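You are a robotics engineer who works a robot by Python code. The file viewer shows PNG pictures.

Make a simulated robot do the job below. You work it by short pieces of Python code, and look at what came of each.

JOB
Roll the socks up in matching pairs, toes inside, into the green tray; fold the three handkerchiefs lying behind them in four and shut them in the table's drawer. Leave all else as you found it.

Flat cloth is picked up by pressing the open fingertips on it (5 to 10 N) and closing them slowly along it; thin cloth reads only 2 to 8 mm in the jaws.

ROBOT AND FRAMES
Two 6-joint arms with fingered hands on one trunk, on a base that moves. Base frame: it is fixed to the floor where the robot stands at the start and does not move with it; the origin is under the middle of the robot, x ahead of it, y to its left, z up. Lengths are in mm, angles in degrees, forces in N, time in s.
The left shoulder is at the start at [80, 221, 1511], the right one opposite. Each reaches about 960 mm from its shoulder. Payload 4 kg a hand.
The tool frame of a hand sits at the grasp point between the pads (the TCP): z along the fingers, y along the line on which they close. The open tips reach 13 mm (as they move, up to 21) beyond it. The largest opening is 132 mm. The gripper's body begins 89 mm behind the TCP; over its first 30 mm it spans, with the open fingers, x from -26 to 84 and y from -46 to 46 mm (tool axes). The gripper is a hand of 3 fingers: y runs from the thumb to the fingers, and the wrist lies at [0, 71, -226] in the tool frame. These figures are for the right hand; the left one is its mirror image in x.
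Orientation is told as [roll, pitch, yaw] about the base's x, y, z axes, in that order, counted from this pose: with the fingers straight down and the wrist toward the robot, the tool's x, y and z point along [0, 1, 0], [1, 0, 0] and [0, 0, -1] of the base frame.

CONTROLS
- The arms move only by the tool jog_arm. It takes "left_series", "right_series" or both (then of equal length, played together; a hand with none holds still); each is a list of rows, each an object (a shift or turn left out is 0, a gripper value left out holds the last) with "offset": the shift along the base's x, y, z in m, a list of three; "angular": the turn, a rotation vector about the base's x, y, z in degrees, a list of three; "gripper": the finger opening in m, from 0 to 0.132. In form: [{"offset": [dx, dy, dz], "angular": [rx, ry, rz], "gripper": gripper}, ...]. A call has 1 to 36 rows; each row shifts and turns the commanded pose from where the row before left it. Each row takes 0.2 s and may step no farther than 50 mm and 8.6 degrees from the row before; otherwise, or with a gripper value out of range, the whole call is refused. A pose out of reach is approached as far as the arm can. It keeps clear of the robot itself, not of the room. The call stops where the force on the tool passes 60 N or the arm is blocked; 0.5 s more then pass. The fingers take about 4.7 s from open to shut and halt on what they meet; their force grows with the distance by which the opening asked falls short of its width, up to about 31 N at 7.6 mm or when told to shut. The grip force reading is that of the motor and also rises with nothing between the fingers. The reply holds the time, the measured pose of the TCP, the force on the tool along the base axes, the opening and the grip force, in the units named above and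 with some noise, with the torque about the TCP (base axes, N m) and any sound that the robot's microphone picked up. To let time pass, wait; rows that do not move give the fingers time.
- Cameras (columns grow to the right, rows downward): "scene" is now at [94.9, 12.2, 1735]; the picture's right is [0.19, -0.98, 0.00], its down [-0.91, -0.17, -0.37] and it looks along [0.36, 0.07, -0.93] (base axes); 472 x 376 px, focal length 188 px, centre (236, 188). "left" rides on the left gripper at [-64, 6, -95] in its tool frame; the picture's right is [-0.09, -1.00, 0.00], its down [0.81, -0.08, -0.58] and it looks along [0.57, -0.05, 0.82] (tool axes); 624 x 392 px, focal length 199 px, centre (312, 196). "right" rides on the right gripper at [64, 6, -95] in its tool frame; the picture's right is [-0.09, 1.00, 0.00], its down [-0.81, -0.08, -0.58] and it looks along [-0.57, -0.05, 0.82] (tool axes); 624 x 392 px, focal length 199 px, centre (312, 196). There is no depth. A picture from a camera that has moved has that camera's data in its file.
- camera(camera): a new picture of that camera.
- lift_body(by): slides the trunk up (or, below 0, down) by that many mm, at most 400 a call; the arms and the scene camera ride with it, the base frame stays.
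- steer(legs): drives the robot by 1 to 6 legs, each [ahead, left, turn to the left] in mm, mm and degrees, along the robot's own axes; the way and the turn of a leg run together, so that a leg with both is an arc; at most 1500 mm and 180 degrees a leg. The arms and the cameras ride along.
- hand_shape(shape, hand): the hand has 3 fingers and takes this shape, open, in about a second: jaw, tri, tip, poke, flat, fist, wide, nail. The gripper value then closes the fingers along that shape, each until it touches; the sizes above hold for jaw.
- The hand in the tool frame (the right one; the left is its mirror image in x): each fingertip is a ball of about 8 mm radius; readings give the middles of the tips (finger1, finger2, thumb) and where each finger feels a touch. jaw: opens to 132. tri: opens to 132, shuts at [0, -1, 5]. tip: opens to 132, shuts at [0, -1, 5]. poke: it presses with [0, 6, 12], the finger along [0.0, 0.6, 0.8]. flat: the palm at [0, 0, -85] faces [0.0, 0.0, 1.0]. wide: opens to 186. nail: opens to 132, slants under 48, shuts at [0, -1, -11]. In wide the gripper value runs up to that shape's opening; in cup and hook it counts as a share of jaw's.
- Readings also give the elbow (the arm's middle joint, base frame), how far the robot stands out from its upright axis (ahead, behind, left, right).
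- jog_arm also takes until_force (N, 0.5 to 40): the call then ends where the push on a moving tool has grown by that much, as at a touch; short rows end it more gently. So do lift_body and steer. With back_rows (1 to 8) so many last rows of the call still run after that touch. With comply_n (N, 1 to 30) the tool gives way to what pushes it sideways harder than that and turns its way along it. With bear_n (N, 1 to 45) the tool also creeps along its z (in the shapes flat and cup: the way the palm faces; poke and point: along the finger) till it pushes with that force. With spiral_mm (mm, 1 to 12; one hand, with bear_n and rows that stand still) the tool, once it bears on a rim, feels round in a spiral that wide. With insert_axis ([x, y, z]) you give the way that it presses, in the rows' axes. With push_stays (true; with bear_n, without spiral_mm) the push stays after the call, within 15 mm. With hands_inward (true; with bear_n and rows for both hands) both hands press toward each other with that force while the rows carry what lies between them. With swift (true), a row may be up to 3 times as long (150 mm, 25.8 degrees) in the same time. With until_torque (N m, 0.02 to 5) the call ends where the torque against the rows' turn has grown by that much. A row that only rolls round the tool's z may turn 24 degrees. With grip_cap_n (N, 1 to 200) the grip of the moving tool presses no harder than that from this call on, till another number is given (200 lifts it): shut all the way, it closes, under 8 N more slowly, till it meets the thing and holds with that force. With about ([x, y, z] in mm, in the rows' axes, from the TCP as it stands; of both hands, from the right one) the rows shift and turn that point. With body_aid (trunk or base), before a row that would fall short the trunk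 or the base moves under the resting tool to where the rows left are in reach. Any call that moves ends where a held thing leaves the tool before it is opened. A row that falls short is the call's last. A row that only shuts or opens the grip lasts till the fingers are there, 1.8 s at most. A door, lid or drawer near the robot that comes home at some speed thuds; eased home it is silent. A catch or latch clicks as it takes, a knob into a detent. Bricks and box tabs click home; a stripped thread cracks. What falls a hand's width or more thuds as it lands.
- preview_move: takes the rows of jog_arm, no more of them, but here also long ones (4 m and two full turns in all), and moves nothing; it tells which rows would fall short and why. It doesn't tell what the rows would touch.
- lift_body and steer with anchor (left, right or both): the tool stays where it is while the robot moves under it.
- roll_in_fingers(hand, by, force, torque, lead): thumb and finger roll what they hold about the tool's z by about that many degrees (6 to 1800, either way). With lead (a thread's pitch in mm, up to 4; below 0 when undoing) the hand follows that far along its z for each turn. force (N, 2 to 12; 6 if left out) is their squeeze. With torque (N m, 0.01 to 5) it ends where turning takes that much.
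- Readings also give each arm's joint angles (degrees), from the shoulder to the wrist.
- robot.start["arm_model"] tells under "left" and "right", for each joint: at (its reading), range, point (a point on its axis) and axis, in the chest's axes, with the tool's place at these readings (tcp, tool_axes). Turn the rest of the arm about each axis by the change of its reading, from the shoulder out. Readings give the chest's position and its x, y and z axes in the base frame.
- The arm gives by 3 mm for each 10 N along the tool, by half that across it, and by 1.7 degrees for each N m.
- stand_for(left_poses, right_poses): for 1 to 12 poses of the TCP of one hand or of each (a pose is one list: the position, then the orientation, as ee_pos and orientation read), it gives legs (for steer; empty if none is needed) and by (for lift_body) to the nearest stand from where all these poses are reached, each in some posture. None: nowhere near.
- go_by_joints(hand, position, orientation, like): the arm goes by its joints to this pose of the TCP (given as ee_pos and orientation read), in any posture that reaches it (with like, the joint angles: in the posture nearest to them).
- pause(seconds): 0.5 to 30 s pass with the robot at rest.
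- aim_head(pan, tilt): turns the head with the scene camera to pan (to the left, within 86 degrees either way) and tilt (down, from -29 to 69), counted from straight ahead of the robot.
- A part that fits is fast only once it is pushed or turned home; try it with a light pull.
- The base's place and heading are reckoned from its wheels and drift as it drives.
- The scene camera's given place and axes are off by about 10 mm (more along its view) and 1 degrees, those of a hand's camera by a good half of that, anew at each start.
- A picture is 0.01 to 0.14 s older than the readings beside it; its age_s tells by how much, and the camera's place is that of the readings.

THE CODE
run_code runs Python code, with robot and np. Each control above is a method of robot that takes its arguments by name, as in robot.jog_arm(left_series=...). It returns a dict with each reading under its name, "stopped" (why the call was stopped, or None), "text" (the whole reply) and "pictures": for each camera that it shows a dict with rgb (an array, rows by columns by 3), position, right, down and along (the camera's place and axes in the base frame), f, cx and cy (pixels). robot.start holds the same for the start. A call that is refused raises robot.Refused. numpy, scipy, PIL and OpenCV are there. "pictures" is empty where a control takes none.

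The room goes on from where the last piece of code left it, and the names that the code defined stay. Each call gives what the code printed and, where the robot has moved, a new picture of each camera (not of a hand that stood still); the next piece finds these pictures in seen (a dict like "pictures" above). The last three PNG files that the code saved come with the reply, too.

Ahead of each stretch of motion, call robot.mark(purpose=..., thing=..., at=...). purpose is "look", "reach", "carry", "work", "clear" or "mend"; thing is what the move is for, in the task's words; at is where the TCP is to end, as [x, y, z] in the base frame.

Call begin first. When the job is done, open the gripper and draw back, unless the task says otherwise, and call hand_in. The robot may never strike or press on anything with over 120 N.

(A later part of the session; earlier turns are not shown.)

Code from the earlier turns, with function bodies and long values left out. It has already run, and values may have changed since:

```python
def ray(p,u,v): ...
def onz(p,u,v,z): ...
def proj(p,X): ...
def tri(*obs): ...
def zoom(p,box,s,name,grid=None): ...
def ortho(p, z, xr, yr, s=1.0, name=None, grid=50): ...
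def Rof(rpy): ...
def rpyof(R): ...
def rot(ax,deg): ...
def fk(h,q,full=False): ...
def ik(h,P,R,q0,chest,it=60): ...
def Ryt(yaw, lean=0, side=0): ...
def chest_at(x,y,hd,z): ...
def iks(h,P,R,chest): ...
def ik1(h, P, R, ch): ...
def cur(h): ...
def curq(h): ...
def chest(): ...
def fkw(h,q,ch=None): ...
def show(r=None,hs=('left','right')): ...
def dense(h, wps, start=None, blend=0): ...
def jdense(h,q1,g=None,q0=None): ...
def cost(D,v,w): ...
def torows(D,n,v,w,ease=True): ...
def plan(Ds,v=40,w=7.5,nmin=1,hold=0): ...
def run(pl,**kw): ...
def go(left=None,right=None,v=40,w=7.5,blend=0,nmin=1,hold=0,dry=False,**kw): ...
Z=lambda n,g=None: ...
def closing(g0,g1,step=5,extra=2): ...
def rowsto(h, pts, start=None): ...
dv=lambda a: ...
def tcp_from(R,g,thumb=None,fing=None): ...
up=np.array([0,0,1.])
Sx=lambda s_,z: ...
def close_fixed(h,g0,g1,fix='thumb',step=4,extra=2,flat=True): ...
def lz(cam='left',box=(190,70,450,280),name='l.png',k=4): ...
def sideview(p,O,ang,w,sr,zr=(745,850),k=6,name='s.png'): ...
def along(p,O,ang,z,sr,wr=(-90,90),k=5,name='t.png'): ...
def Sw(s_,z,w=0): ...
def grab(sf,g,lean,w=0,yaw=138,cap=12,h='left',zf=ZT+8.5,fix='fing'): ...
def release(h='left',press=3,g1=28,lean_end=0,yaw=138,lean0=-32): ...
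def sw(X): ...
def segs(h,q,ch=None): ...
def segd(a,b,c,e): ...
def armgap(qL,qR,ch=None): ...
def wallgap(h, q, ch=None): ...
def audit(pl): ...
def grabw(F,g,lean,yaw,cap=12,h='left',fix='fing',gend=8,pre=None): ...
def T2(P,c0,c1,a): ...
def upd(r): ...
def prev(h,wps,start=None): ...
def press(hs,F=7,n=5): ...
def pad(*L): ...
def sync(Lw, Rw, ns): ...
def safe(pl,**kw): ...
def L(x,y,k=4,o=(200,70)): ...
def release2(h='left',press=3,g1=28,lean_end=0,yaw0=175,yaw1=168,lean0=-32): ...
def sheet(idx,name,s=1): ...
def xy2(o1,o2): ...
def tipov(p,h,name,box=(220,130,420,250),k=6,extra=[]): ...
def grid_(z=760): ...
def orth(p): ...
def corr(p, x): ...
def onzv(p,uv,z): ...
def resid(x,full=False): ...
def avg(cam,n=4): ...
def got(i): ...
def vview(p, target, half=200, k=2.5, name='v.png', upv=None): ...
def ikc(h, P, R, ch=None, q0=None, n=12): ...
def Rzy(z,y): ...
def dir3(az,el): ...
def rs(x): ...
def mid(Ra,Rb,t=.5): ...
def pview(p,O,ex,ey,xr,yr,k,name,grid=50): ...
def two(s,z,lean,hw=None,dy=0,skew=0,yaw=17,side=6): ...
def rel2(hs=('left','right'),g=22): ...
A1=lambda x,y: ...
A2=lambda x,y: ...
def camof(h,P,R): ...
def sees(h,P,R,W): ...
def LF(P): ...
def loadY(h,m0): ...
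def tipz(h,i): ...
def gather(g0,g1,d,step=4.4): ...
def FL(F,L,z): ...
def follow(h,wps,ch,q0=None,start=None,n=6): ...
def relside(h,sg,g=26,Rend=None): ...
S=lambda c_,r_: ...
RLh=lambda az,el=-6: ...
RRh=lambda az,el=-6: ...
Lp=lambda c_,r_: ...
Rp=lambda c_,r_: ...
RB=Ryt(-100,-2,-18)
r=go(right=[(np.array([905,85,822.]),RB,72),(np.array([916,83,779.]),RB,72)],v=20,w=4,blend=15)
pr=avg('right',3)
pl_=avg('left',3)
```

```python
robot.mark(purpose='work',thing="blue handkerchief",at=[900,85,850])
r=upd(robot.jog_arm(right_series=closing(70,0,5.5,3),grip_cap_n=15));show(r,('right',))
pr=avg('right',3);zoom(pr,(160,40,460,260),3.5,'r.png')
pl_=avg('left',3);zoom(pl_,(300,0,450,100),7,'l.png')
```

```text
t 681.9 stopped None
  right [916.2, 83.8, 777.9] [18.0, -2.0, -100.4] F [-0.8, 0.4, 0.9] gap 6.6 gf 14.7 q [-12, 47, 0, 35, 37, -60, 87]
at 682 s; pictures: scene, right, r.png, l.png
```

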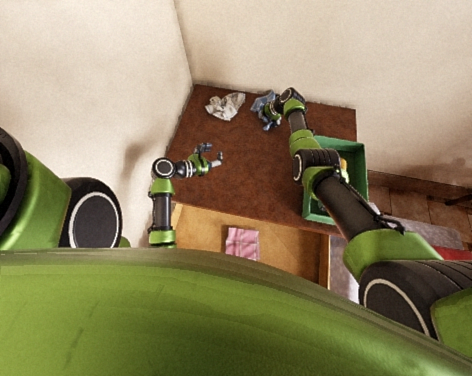

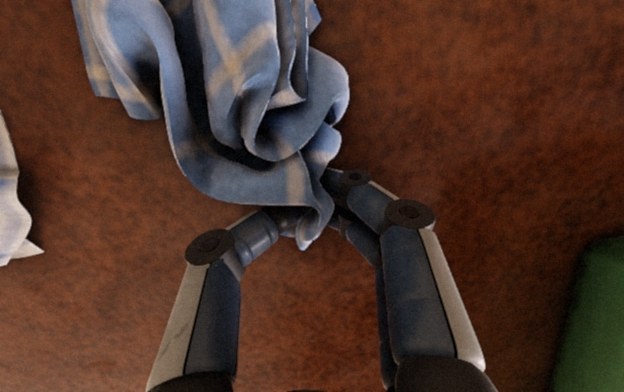

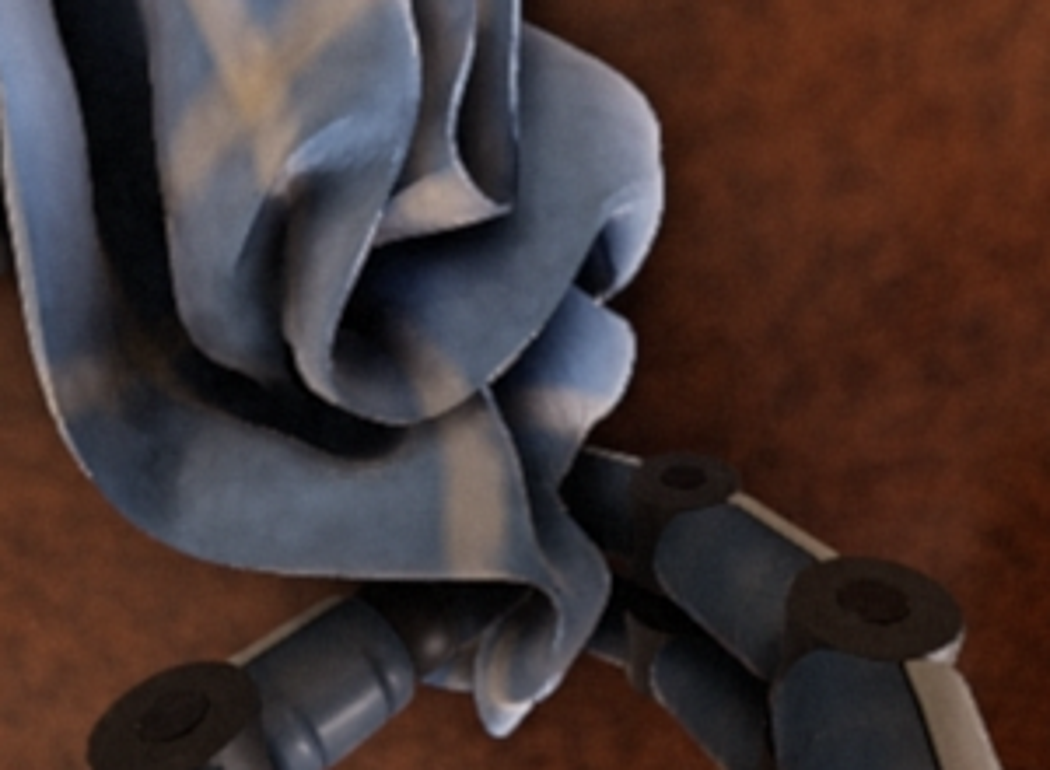

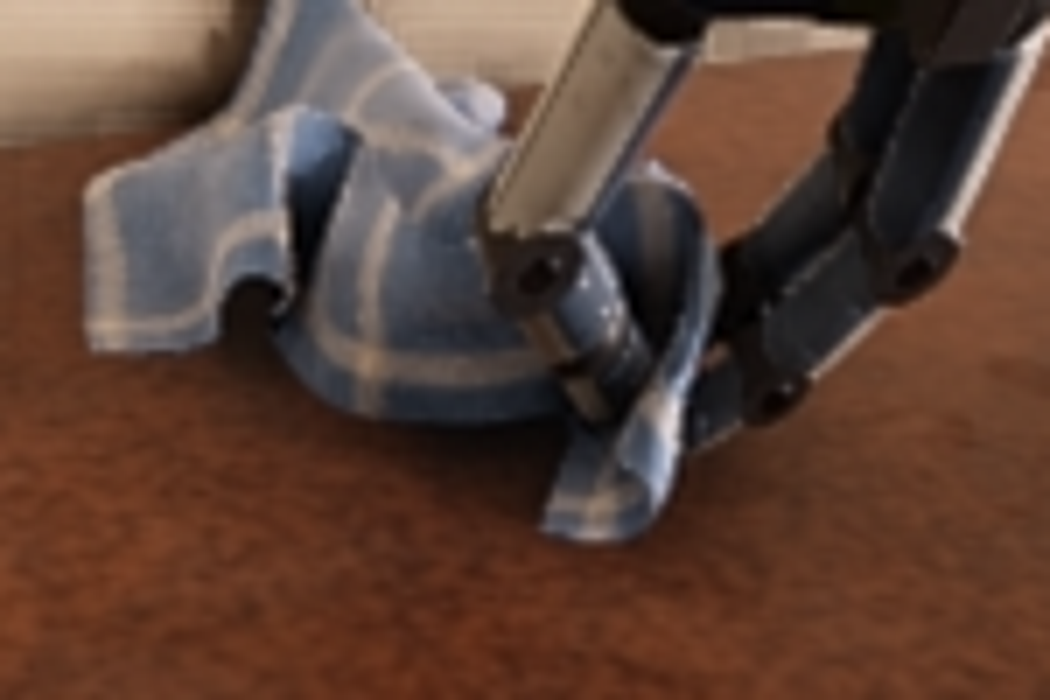

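```python
robot.mark(purpose='carry',thing="blue handkerchief",at=[710,105,1170])
c0,cR=chest()
HP=np.array([710,105,1170.]);HR=Ryt(-85,0,-55)
print(follow('right',[(HP,HR)],(c0+up*125,cR),start=(np.array([830,90,1075.]),Ryt(-95,0,-35))))
r=go(right=[(np.array([900,84,830.]),None,None),(np.array([830,90,950.]),Ryt(-95,0,-35),None)],v=28,w=4,blend=30);show(r,('right',))
r=upd(robot.lift_body(by=125))
pl=plan({'right':dense('right',[(HP,HR,None)])},v=24,w=4);r=safe(pl);r=upd(robot.pause(seconds=.8));show(r);print(chest()[0])
ps=avg('scene',6);pl_=avg('left',4);pr=avg('right',3)
T=HP-[0,0,210]
ms=vview(ps,T,(170,250),2,'s.png');ml=vview(pl_,T,(170,250),2,'l.png');zoom(pr,(0,0,624,392),2,'r.png')
```

```text
[([-15, 6, 0, 133, 37, -84, 88], True, 14)]
t 684.3 stopped None
  right [829.4, 89.7, 950.3] [34.8, 0.0, -95.3] F [-1.3, 0.5, 0.5] gap 5.7 gf 14.7 q [-13, 24, 0, 100, 32, -82, 98]
rows 8 min arm gap 202 (row 7), wall gap 87, min z L 994 R 1081
t 689.6 stopped None
  left [661.9, 319.6, 994.7] [-63.7, -4.9, 67.8] F [3.6, 1.0, -0.3] gap 33.0 gf 0.1 q [16, -19, 0, 121, 64, -81, 30]
  right [709.9, 104.8, 1170.3] [55.0, 0.2, -84.8] F [-1.3, 1.6, 0.4] gap 3.7 gf 15.3 q [-14, 6, 0, 133, 37, -84, 88]
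[ 148.1  193.5 1436. ]
at 690 s; pictures: scene, right, left, s.png, l.png, r.png
```

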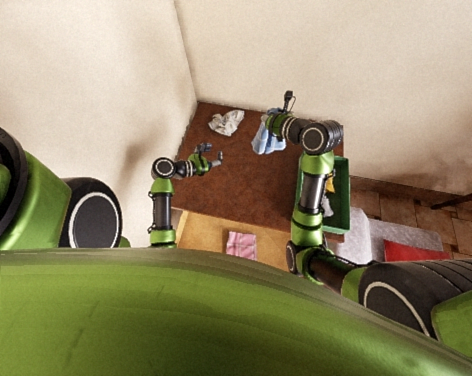

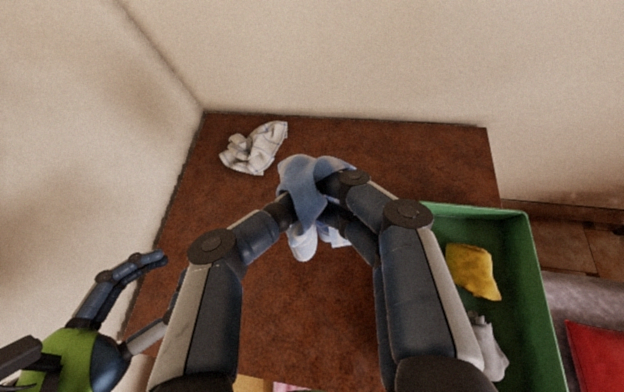

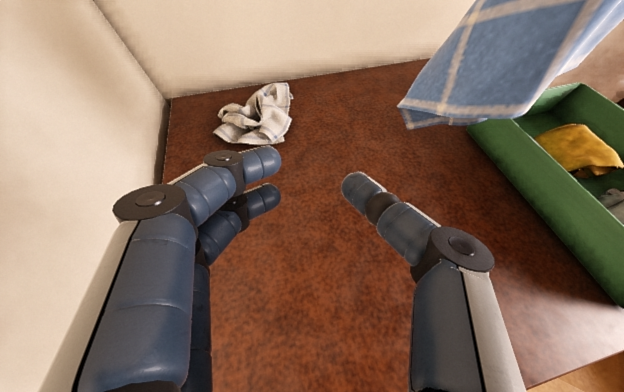

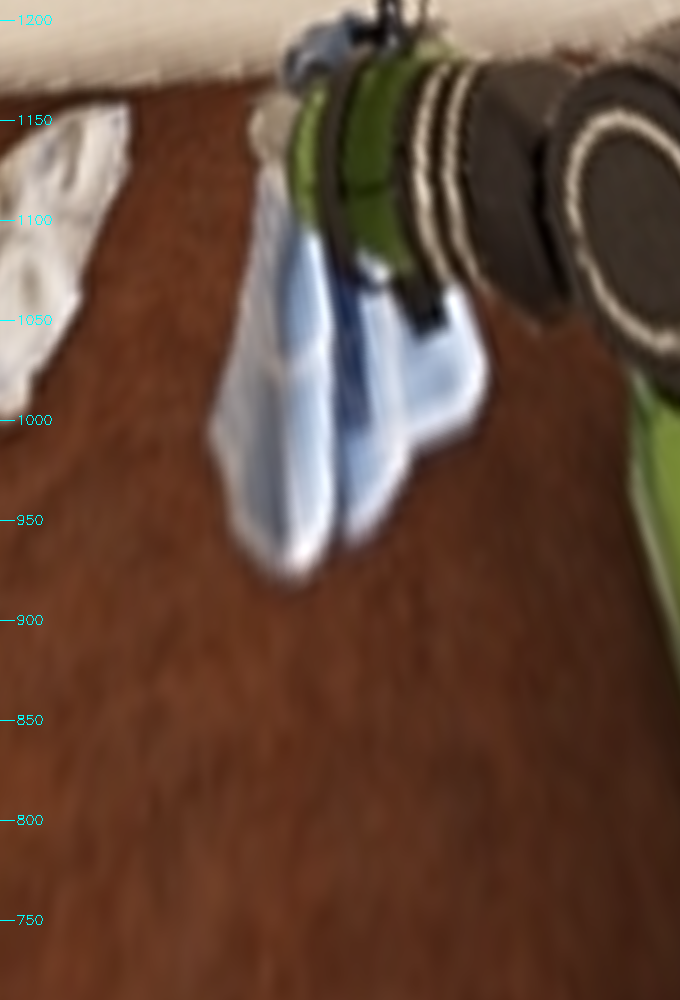

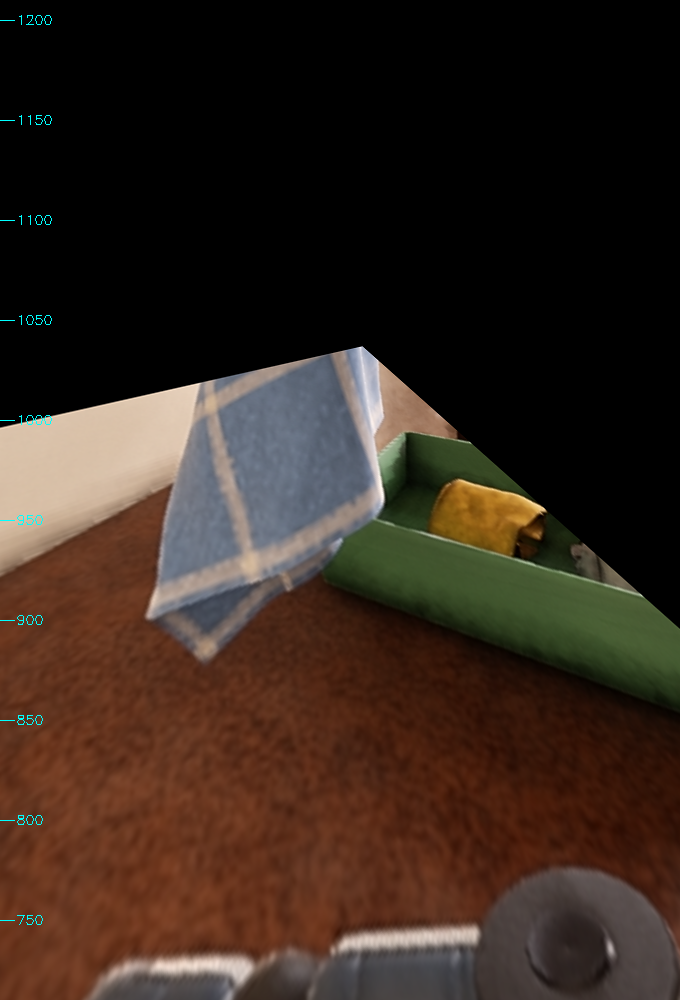

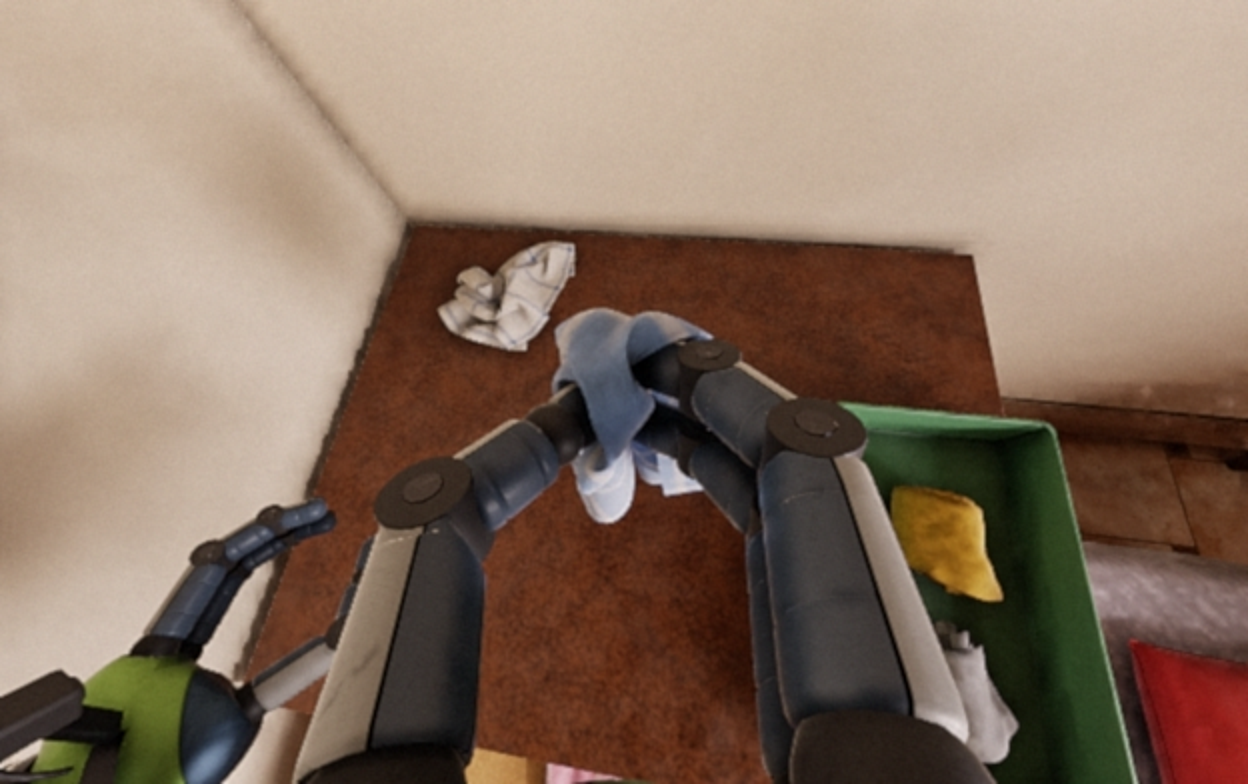

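```python
zoom(pl_,(380,0,624,150),4.5,'l.png');zoom(ps,(240,100,300,165),14,'s.png');zoom(pr,(265,140,375,275),7,'r.png')
```

```text
at 690 s; pictures: l.png, s.png, r.png
```

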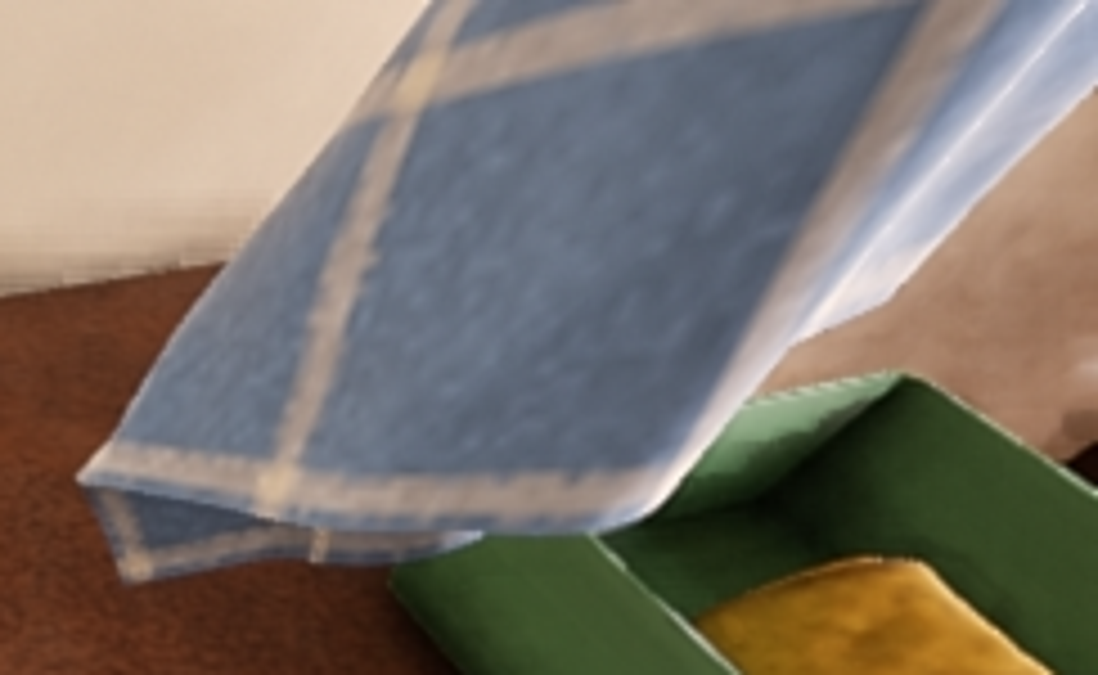

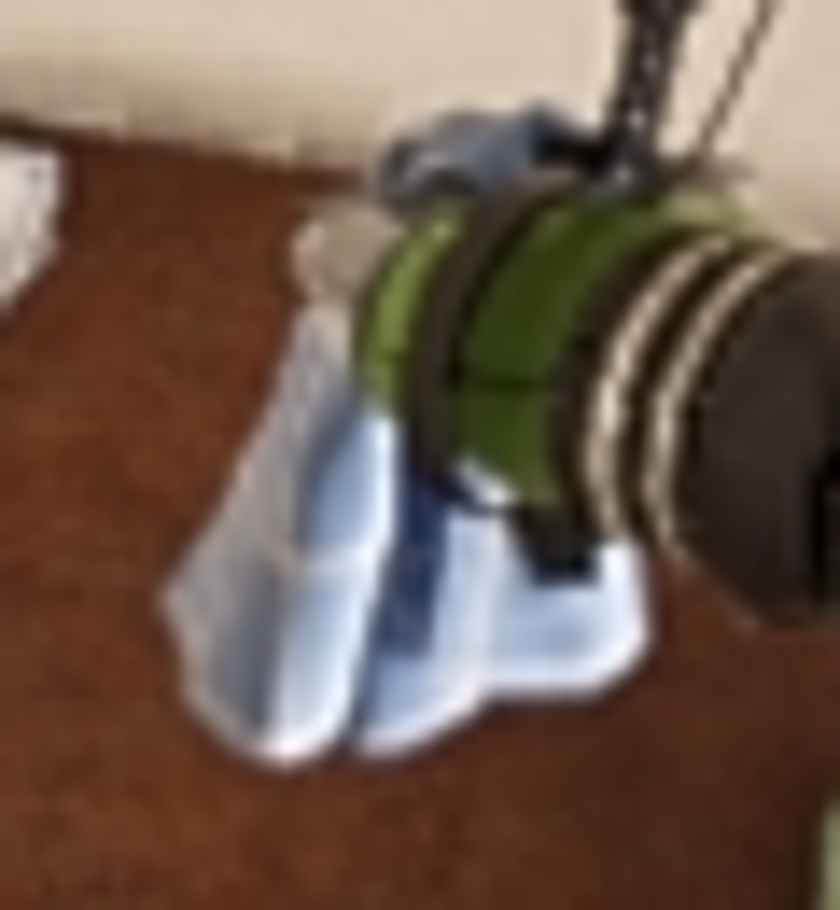

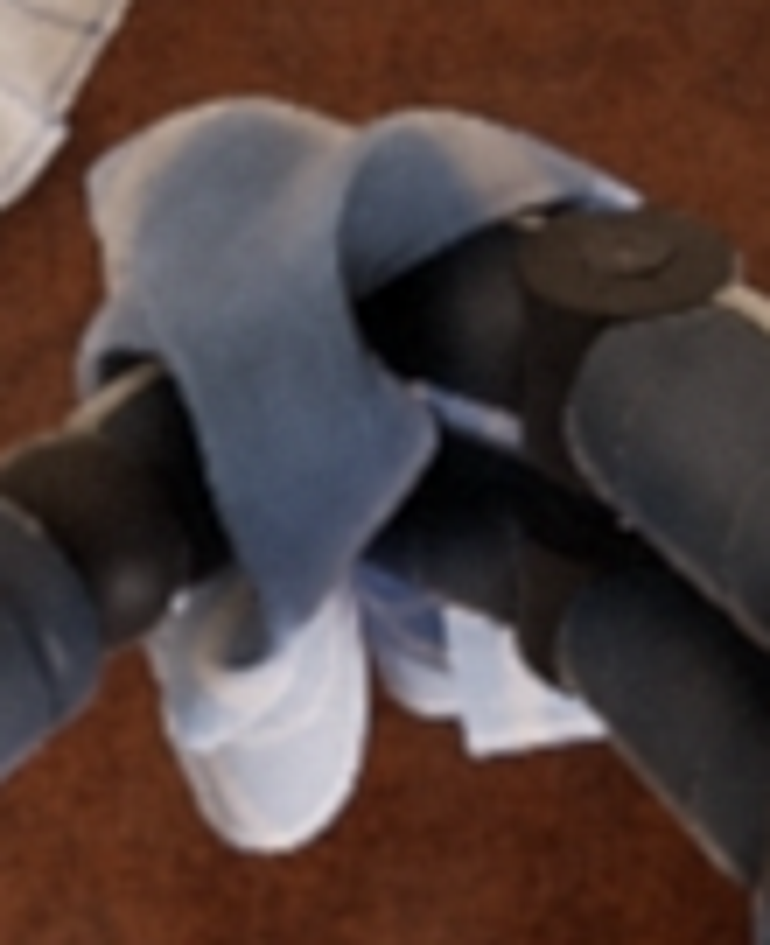

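```python
Lp=lambda c_,r_:(pl_,380+c_/4.5,r_/4.5);Sp=lambda c_,r_:(ps,240+c_/14,100+r_/14);Rp=lambda c_,r_:(pr,265+c_/7,140+r_/7)
print('D',tri(Sp(360,750),Rp(470,755)),tri(Sp(360,750),Rp(470,755),Lp(890,297)))
print('left fold',tri(Sp(285,765),Rp(270,850)),tri(Sp(285,765),Rp(270,850),Lp(660,500)))
print('far fold',tri(Sp(162,595),Lp(80,480)))
def epi(p,u,v,q,zs):
    out=[]
    for z in zs:
        W=onz(p,u,v,z);out.append((W.round().tolist(),proj(q,W).round(1).tolist()))
    return out
for o in epi(*Rp(470,755),pl_,range(860,1000,20)): print(o[0],(o[1][0]-380)*4.5,o[1][1]*4.5,((proj(ps,np.array(o[0]))-[240,100])*14).round())
print(pl_['position'],pr['position'],ps['position'])
```

```text
D (array([703.19680962,  94.44158888, 948.84642925]), [8.144402873094256, 8.144402873094286]) (array([689.18360075,  96.22921858, 994.64181853]), [16.632611786611342, 12.129601382714275, 7.403715549364641])
left fold (array([678.28510435, 128.47744062, 976.75968836]), [0.5212334781942682, 0.5212334781941871]) (array([678.64091839, 128.48655519, 978.1105367 ]), [1.28245885740017, 0.4023935436210123, 1.3989964870275642])
far fold (array([773.21728828, 168.23725101, 925.71437188]), [0.2089289199604379, 0.20892891996049193])
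[710.0, 85.0, 860.0] 334.7999999999999 724.0500000000001 [372. 884.]
[708.0, 85.0, 880.0] 380.25 686.6999999999999 [381. 859.]
[706.0, 85.0, 900.0] 432.0 644.4 [390. 833.]
[705.0, 86.0, 920.0] 492.2999999999999 594.9 [397. 803.]
[703.0, 86.0, 940.0] 562.95 536.85 [407. 775.]
[701.0, 87.0, 960.0] 647.55 467.55 [415. 745.]
[699.0, 87.0, 980.0] 749.25 383.84999999999997 [426. 714.]
[ 610.00647721  338.72635917 1087.96799365] [ 669.99059053   92.81834821 1284.75216733] [ 234.36437692  187.53794223 1653.37619146]
at 690 s; pictures: none, as the robot has not moved
```

```python
D0=np.array([697,87,1000.])
robot.mark(purpose='reach',thing="blue handkerchief",at=[700,80,1015])
RL1=RLh(-26,-8);SO=D0+[0,0,12]-RL1[:,2]*85
W=[(np.array([615,225,1005.]),RLh(-24,-16)),(SO,RL1)];print(follow('left',W,chest()))
pl=plan({'left':dense('left',[(p,R,28) for p,R in W],blend=40)},v=26,w=4);r=safe(pl);show(r)
ps=avg('scene',6);pl_=avg('left',4);pr=avg('right',4)
zoom(pl_,(190,0,450,260),3.6,'l.png');zoom(ps,(240,100,300,165),14,'s.png');zoom(pr,(265,140,375,275),7,'r.png')
```

```text
[([-3, -28, 0, 122, 69, -60, 21], True, 25), ([-25, -22, 0, 116, 68, -39, 21], True, 26)]
rows 9 min arm gap 95 (row 8), wall gap 97, min z L 996 R 1170
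t 692.5 stopped None
  left [620.9, 123.9, 1023.7] [-81.7, -5.9, 63.1] F [4.3, 1.1, 0.4] gap 27.3 gf 0.0 q [-25, -22, 0, 117, 68, -38, 21]
  right [709.9, 104.6, 1170.4] [55.0, 0.2, -84.8] F [-1.3, 1.5, 0.5] gap 3.7 gf 15.4 q [-14, 6, 0, 133, 37, -84, 88]
at 692 s; pictures: scene, left, l.png, s.png, r.png
```

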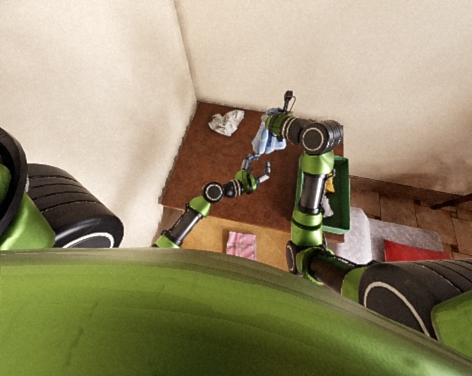

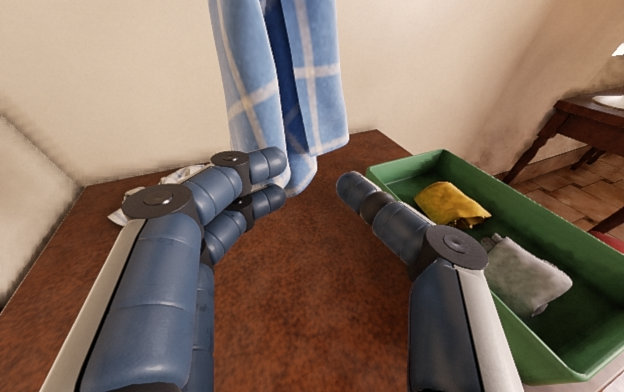

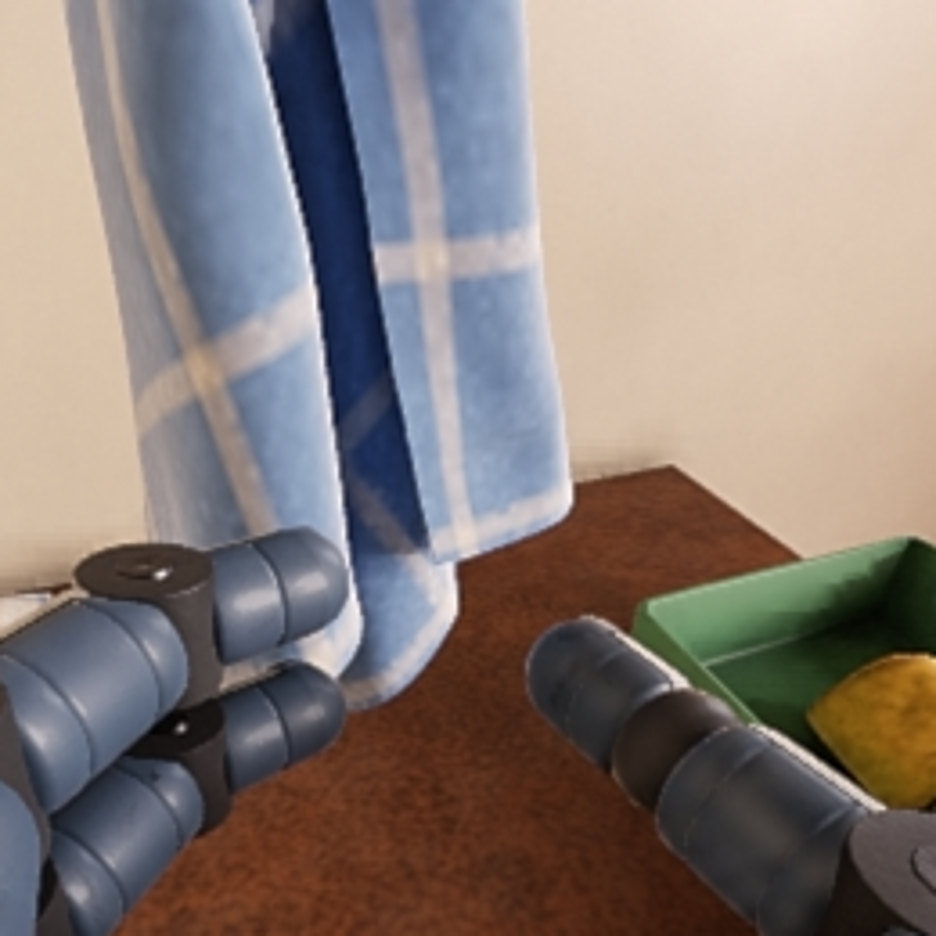

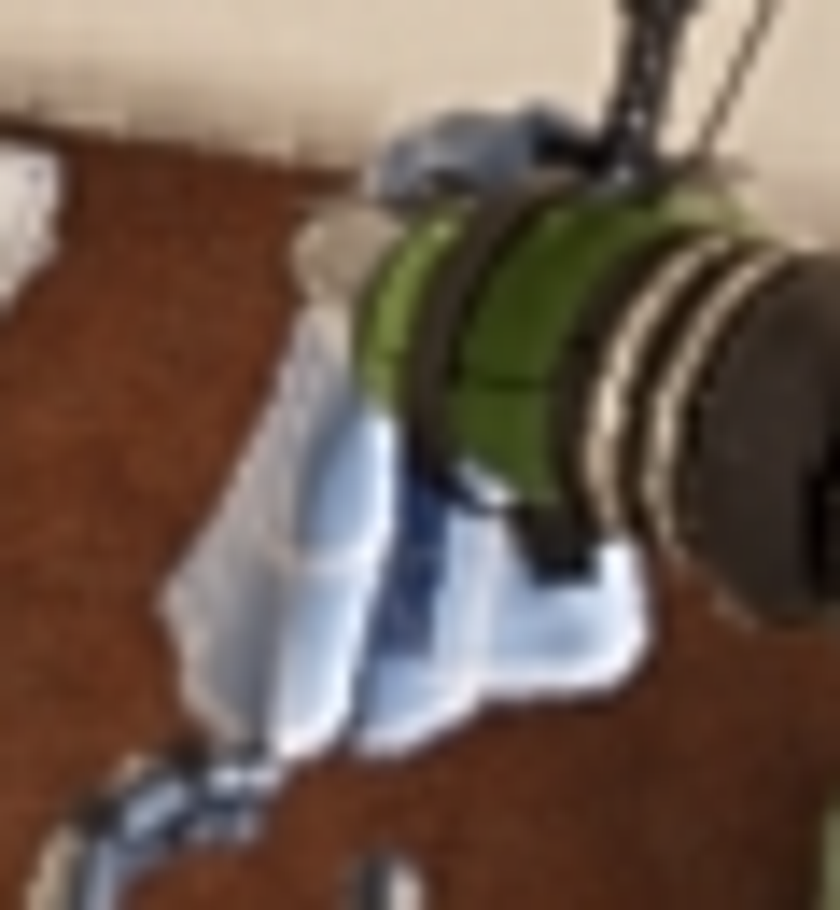

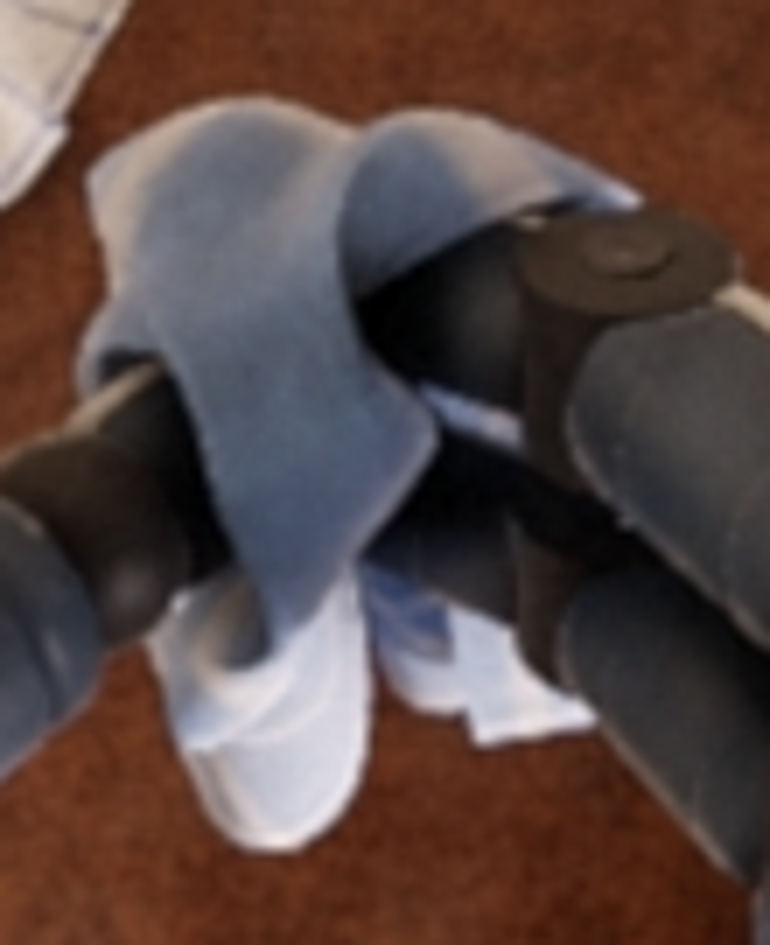

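```python
Lp=lambda c_,r_:(pl_,190+c_/3.6,r_/3.6);Sp=lambda c_,r_:(ps,240+c_/14,100+r_/14);Rp=lambda c_,r_:(pr,265+c_/7,140+r_/7)
print('D',tri(Lp(433,563),Rp(475,746)))
print('flap right fold',tri(Lp(572,505),Sp(645,660)))
print('lower fold',tri(Lp(365,705),Sp(380,755)),tri(Lp(400,690),Rp(425,712)))
print('left flap',tri(Lp(358,640),Rp(368,720)), tri(Lp(205,370),Sp(285,560)))
print('cross on flap',tri(Lp(430,262),Sp(470,530)))
for z in (990,1000,1010): print(z,onz(*Rp(475,746),z).round(),onz(*Rp(590,725),z).round(),onz(*Rp(368,720),z).round())
```

```text
D (array([700.13074315,  86.616268  , 988.34442101]), [0.7143373243184054, 0.7143373243183916])
flap right fold (array([729.55947776,  20.20218137, 975.45604859]), [0.32206517456395733, 0.32206517456390427])
lower fold (array([733.06536748,  95.24676033, 909.18112842]), [5.383890076021647, 5.383890076021875]) (array([712.46027561,  95.8771504 , 935.14019745]), [1.2430004768636693, 1.2430004768637937])
left flap (array([707.13760006, 109.14861846, 964.71128312]), [0.29030818128093766, 0.2903081812809405]) (array([ 698.50152607,  137.20105452, 1047.15414424]), [0.8229580467231897, 0.8229580467232223])
cross on flap (array([ 703.55680069,   87.43474155, 1059.84729841]), [2.010004942837644, 2.0100049428378965])
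990 [700.  86. 990.] [704.  63. 990.] [704. 108. 990.]
1000 [ 699.   86. 1000.] [ 703.   64. 1000.] [ 703.  108. 1000.]
1010 [ 698.   86. 1010.] [ 702.   65. 1010.] [ 702.  107. 1010.]
at 692 s; pictures: none, as the robot has not moved
```

```python
Dc=np.array([700.1,86.6,988.]);uu=dv(-80);nn=dv(-170)
RL2=RLh(-16,-6);far=np.array([0,23.,5])
def tcpfor(u_,n_,R=RL2,D=Dc,h=18): 
    t=D+uu*u_+nn*n_;P=t-R@far;P[2]=D[2]+h;return P
W=[(tcpfor(-12,32),RL2),(tcpfor(-11,-11),RL2)];print(W[1][0],follow('left',W,chest()))
robot.mark(purpose='reach',thing="blue handkerchief",at=W[1][0].round().tolist())
pl=plan({'left':dense('left',[(p,R,30) for p,R in W],blend=10)},v=11,w=3);r=safe(pl);show(r)
ps=avg('scene',6);pl_=avg('left',4);pr=avg('right',4)
tipov(pl_,'left','l.png',box=(190,20,450,260),k=3.6);zoom(ps,(240,100,300,165),14,'s.png');zoom(pr,(265,140,375,275),7,'r.png')
```

```text
[ 697.6972115    78.79332912 1006.        ] [([-38, -13, 0, 105, 50, -16, 38], True, 32), ([-32, -9, 0, 101, 59, -22, 29], True, 42)]
rows 11 min arm gap 66 (row 10), wall gap 107, min z L 1006 R 1170
t 695.1 stopped None
  left [697.7, 78.3, 1005.3] [-84.1, -6.1, 73.5] F [3.4, 1.1, 0.4] gap 28.8 gf 0.1 q [-33, -9, 0, 102, 59, -21, 30]
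  right [709.9, 104.4, 1170.3] [55.0, 0.2, -84.8] F [-1.5, 1.8, 0.8] gap 3.7 gf 14.3 q [-14, 6, 0, 133, 37, -84, 88]
at 696 s; pictures: scene, left, l.png, s.png, r.png
```

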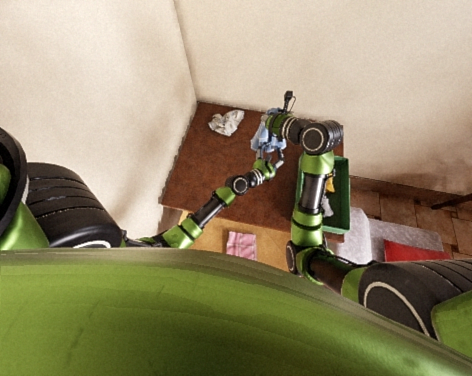

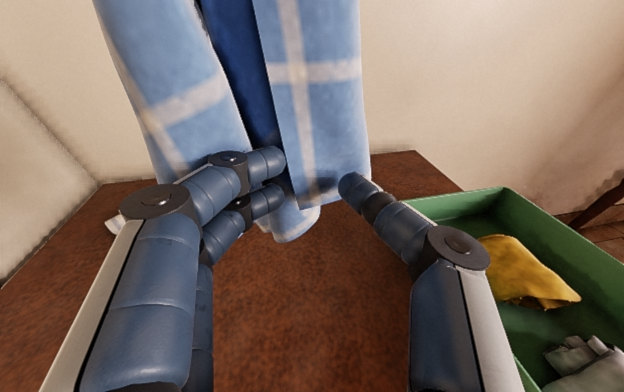

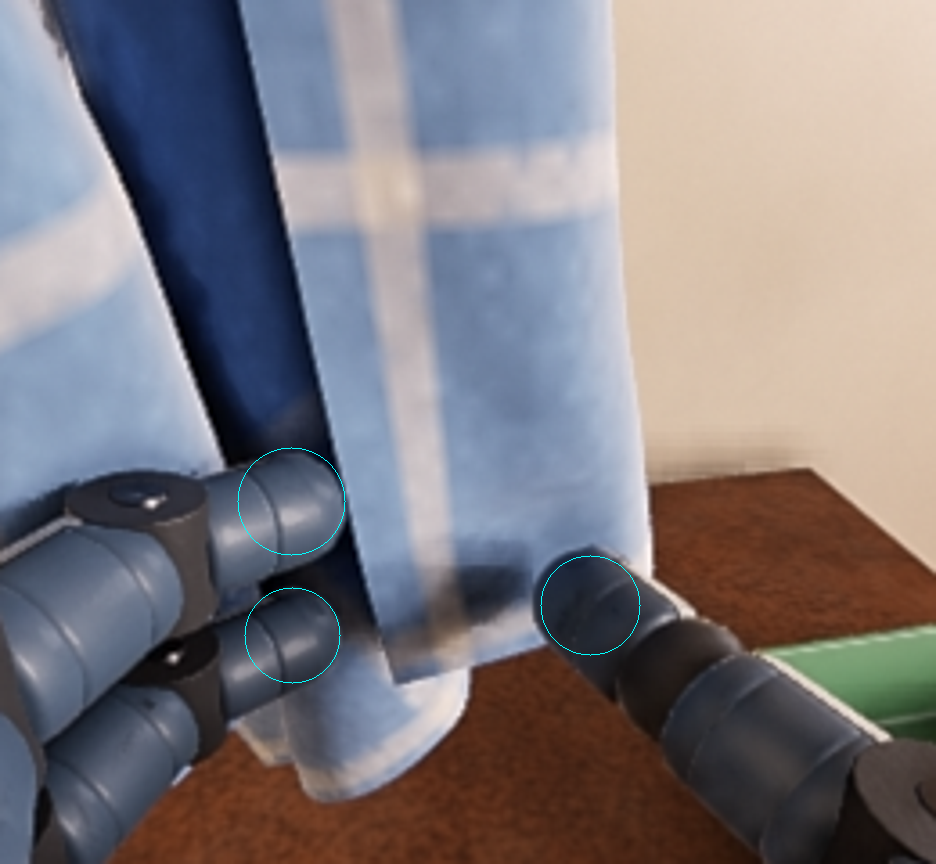

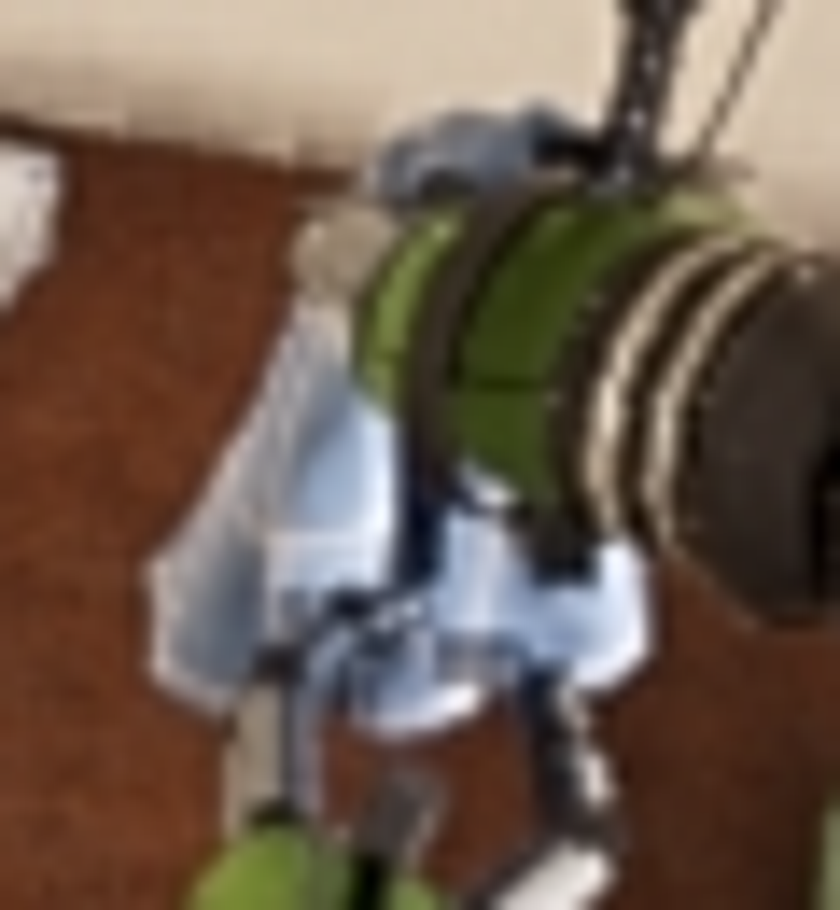

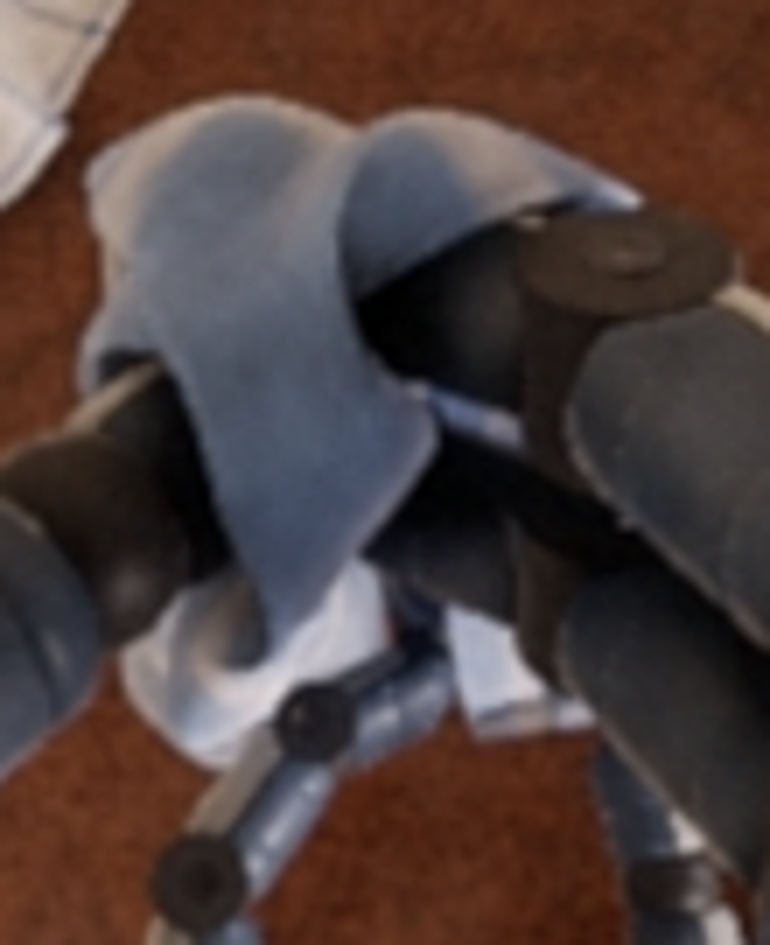

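```python
Lp=lambda c_,r_:(pl_,190+c_/3.6,20+r_/3.6)
Dn=tri(Lp(396,683),Rp(478,740));print(Dn)
print([tipz('left',i) for i in range(3)])
# edge as intersection of two planes
def plane(a,b):
    p=a[0];r1=ray(*a);r2=ray(*b)
    r1=r1[1] if isinstance(r1,tuple) else r1;r2=r2[1] if isinstance(r2,tuple) else r2
    n=np.cross(r1,r2);return n,n@p['position']
n1,d1=plane(Lp(396,683),Lp(275,160));n2,d2=plane(Rp(478,740),Rp(448,612))
for z in (990,1005,1020,1050): print(z,np.linalg.solve([n1,n2,[0,0,1]],[d1,d2,z]).round(1))
print(tri(Lp(400,190),Sp(470,530)), tri(Lp(615,175),Sp(630,560)))
for i in range(3): print(((proj(pr,tipz('left',i))-[265,140])*7).round())
```

```text
(array([701.09623174,  85.39405916, 987.66806476]), [0.18898621267055662, 0.18898621267055224])
[array([ 711.3,   97.3, 1019.1]), array([708.5, 100.9, 996. ]), array([ 694.9,   54.7, 1002.1])]
990 [702.7  85.7 990. ]
1005 [ 705.6   87.1 1005. ]
1020 [ 708.5   88.6 1020. ]
1050 [ 714.2   91.4 1050. ]
(array([ 704.8032213 ,   84.7436938 , 1058.81820359]), [4.152079991866106, 4.152079991866066]) (array([ 705.4501977 ,   48.69093382, 1057.12497307]), [5.229764027960958, 5.229764027960974])
[418. 665.]
[402. 696.]
[638. 769.]
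at 696 s; pictures: none, as the robot has not moved
```

```python
Dc=np.array([701.,85.4,987.7]);RL3=RLh(-23,-6)
W=[(tcpfor(-10,-19,RL2,Dc),RL2),(tcpfor(5,-19,RL3,Dc),RL3)];print(W[1][0],follow('left',W,chest()))
pl=plan({'left':dense('left',[(p,R,30) for p,R in W],blend=3)},v=6,w=2);r=safe(pl);show(r,('left',));print([tipz('left',i) for i in range(3)])
ps=avg('scene',6);pl_=avg('left',4);pr=avg('right',4)
tipov(pl_,'left','l.png',box=(190,20,450,260),k=3.6);zoom(pr,(265,140,375,275),7,'r.png')
```

```text
[ 706.8340865    64.75900132 1005.7       ] [([-31, -8, 0, 100, 61, -22, 28], True, 46), ([-28, -6, 0, 99, 69, -31, 18], True, 47)]
rows 6 min arm gap 59 (row 5), wall gap 143, min z L 1005 R 1170
t 697.2 stopped None
  left [707.1, 65.3, 1006.0] [-83.9, -5.8, 66.5] F [4.0, 1.1, 0.2] gap 28.8 gf 0.0 q [-28, -7, 0, 99, 69, -31, 19]
[array([ 722.9,   82.5, 1019.7]), array([720.5,  86.4, 996.6]), array([ 701.5,   42.2, 1002.9])]
at 698 s; pictures: scene, left, l.png, r.png
```

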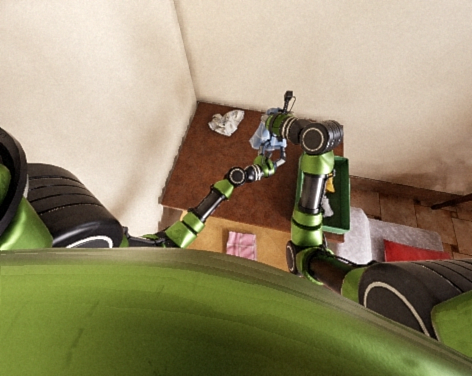

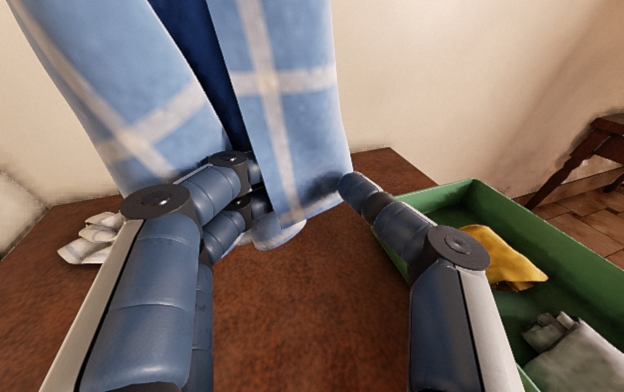

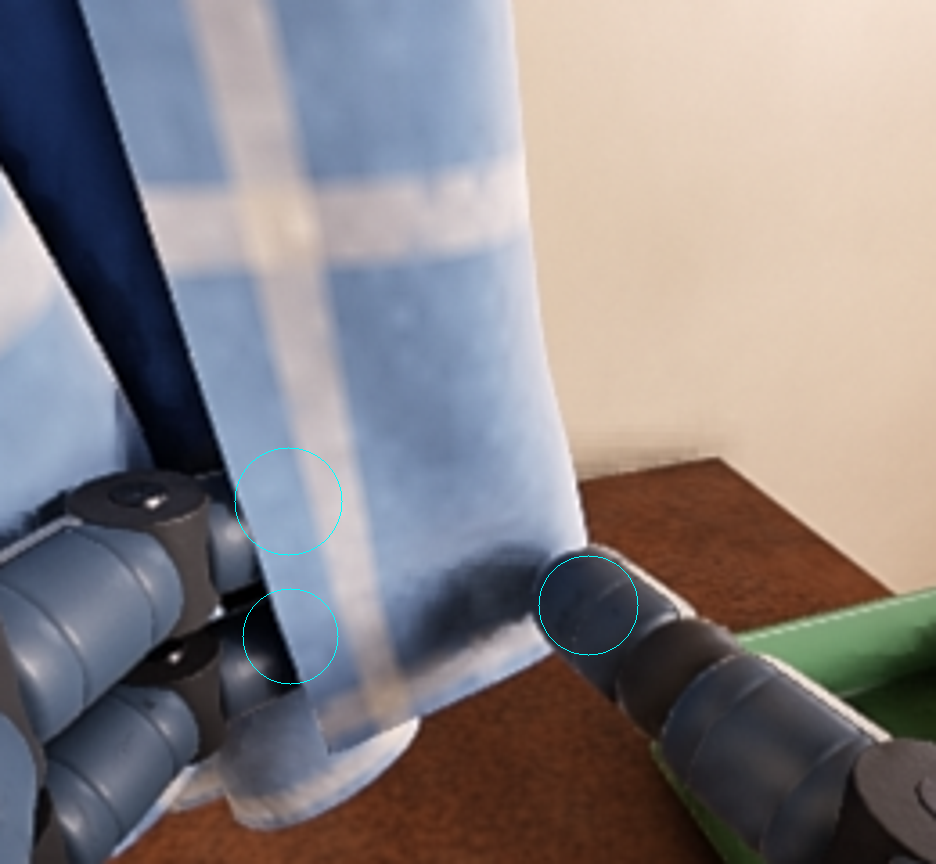

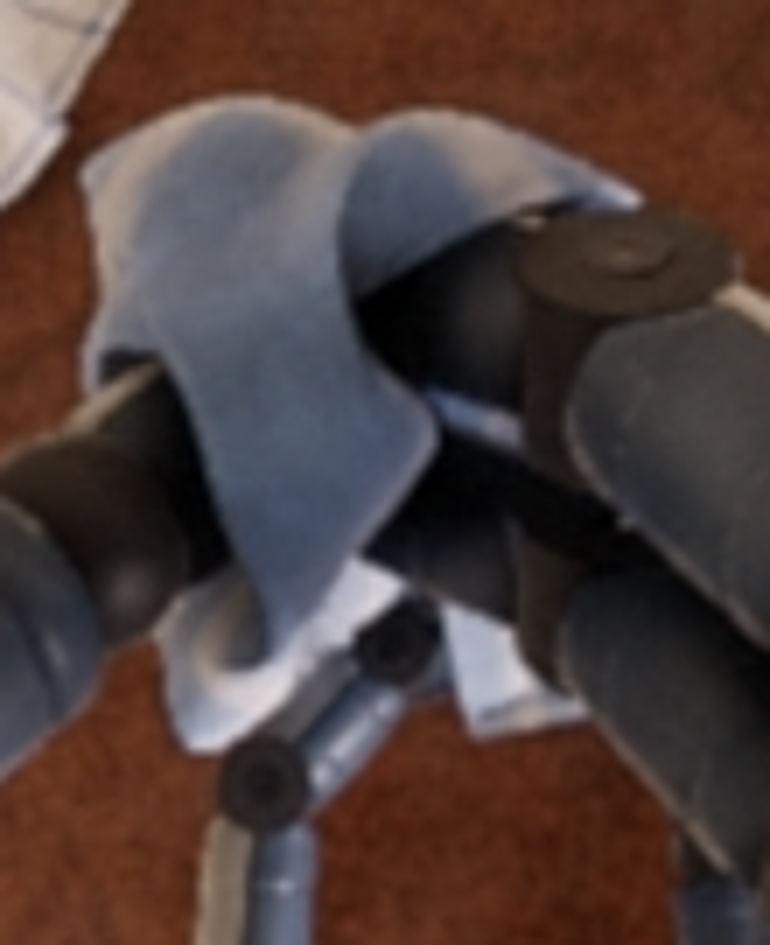

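```python
robot.mark(purpose='work',thing="blue handkerchief",at=[708,68,1006])
rows=closing(29,0,5,3)
for k in (1,2,3): rows[k]['offset']=[.0003,.001,0]
r=upd(robot.jog_arm(left_series=rows,grip_cap_n=15));show(r,('left',))
pl_=avg('left',4);tipov(pl_,'left','l.png',box=(190,20,450,260),k=3.6)
```

```text
t 700.2 stopped None
  left [707.9, 68.2, 1006.2] [-83.9, -5.8, 66.4] F [4.0, 0.8, 0.2] gap 4.2 gf 14.9 q [-28, -7, 0, 100, 70, -32, 18]
at 700 s; pictures: scene, left, l.png
```

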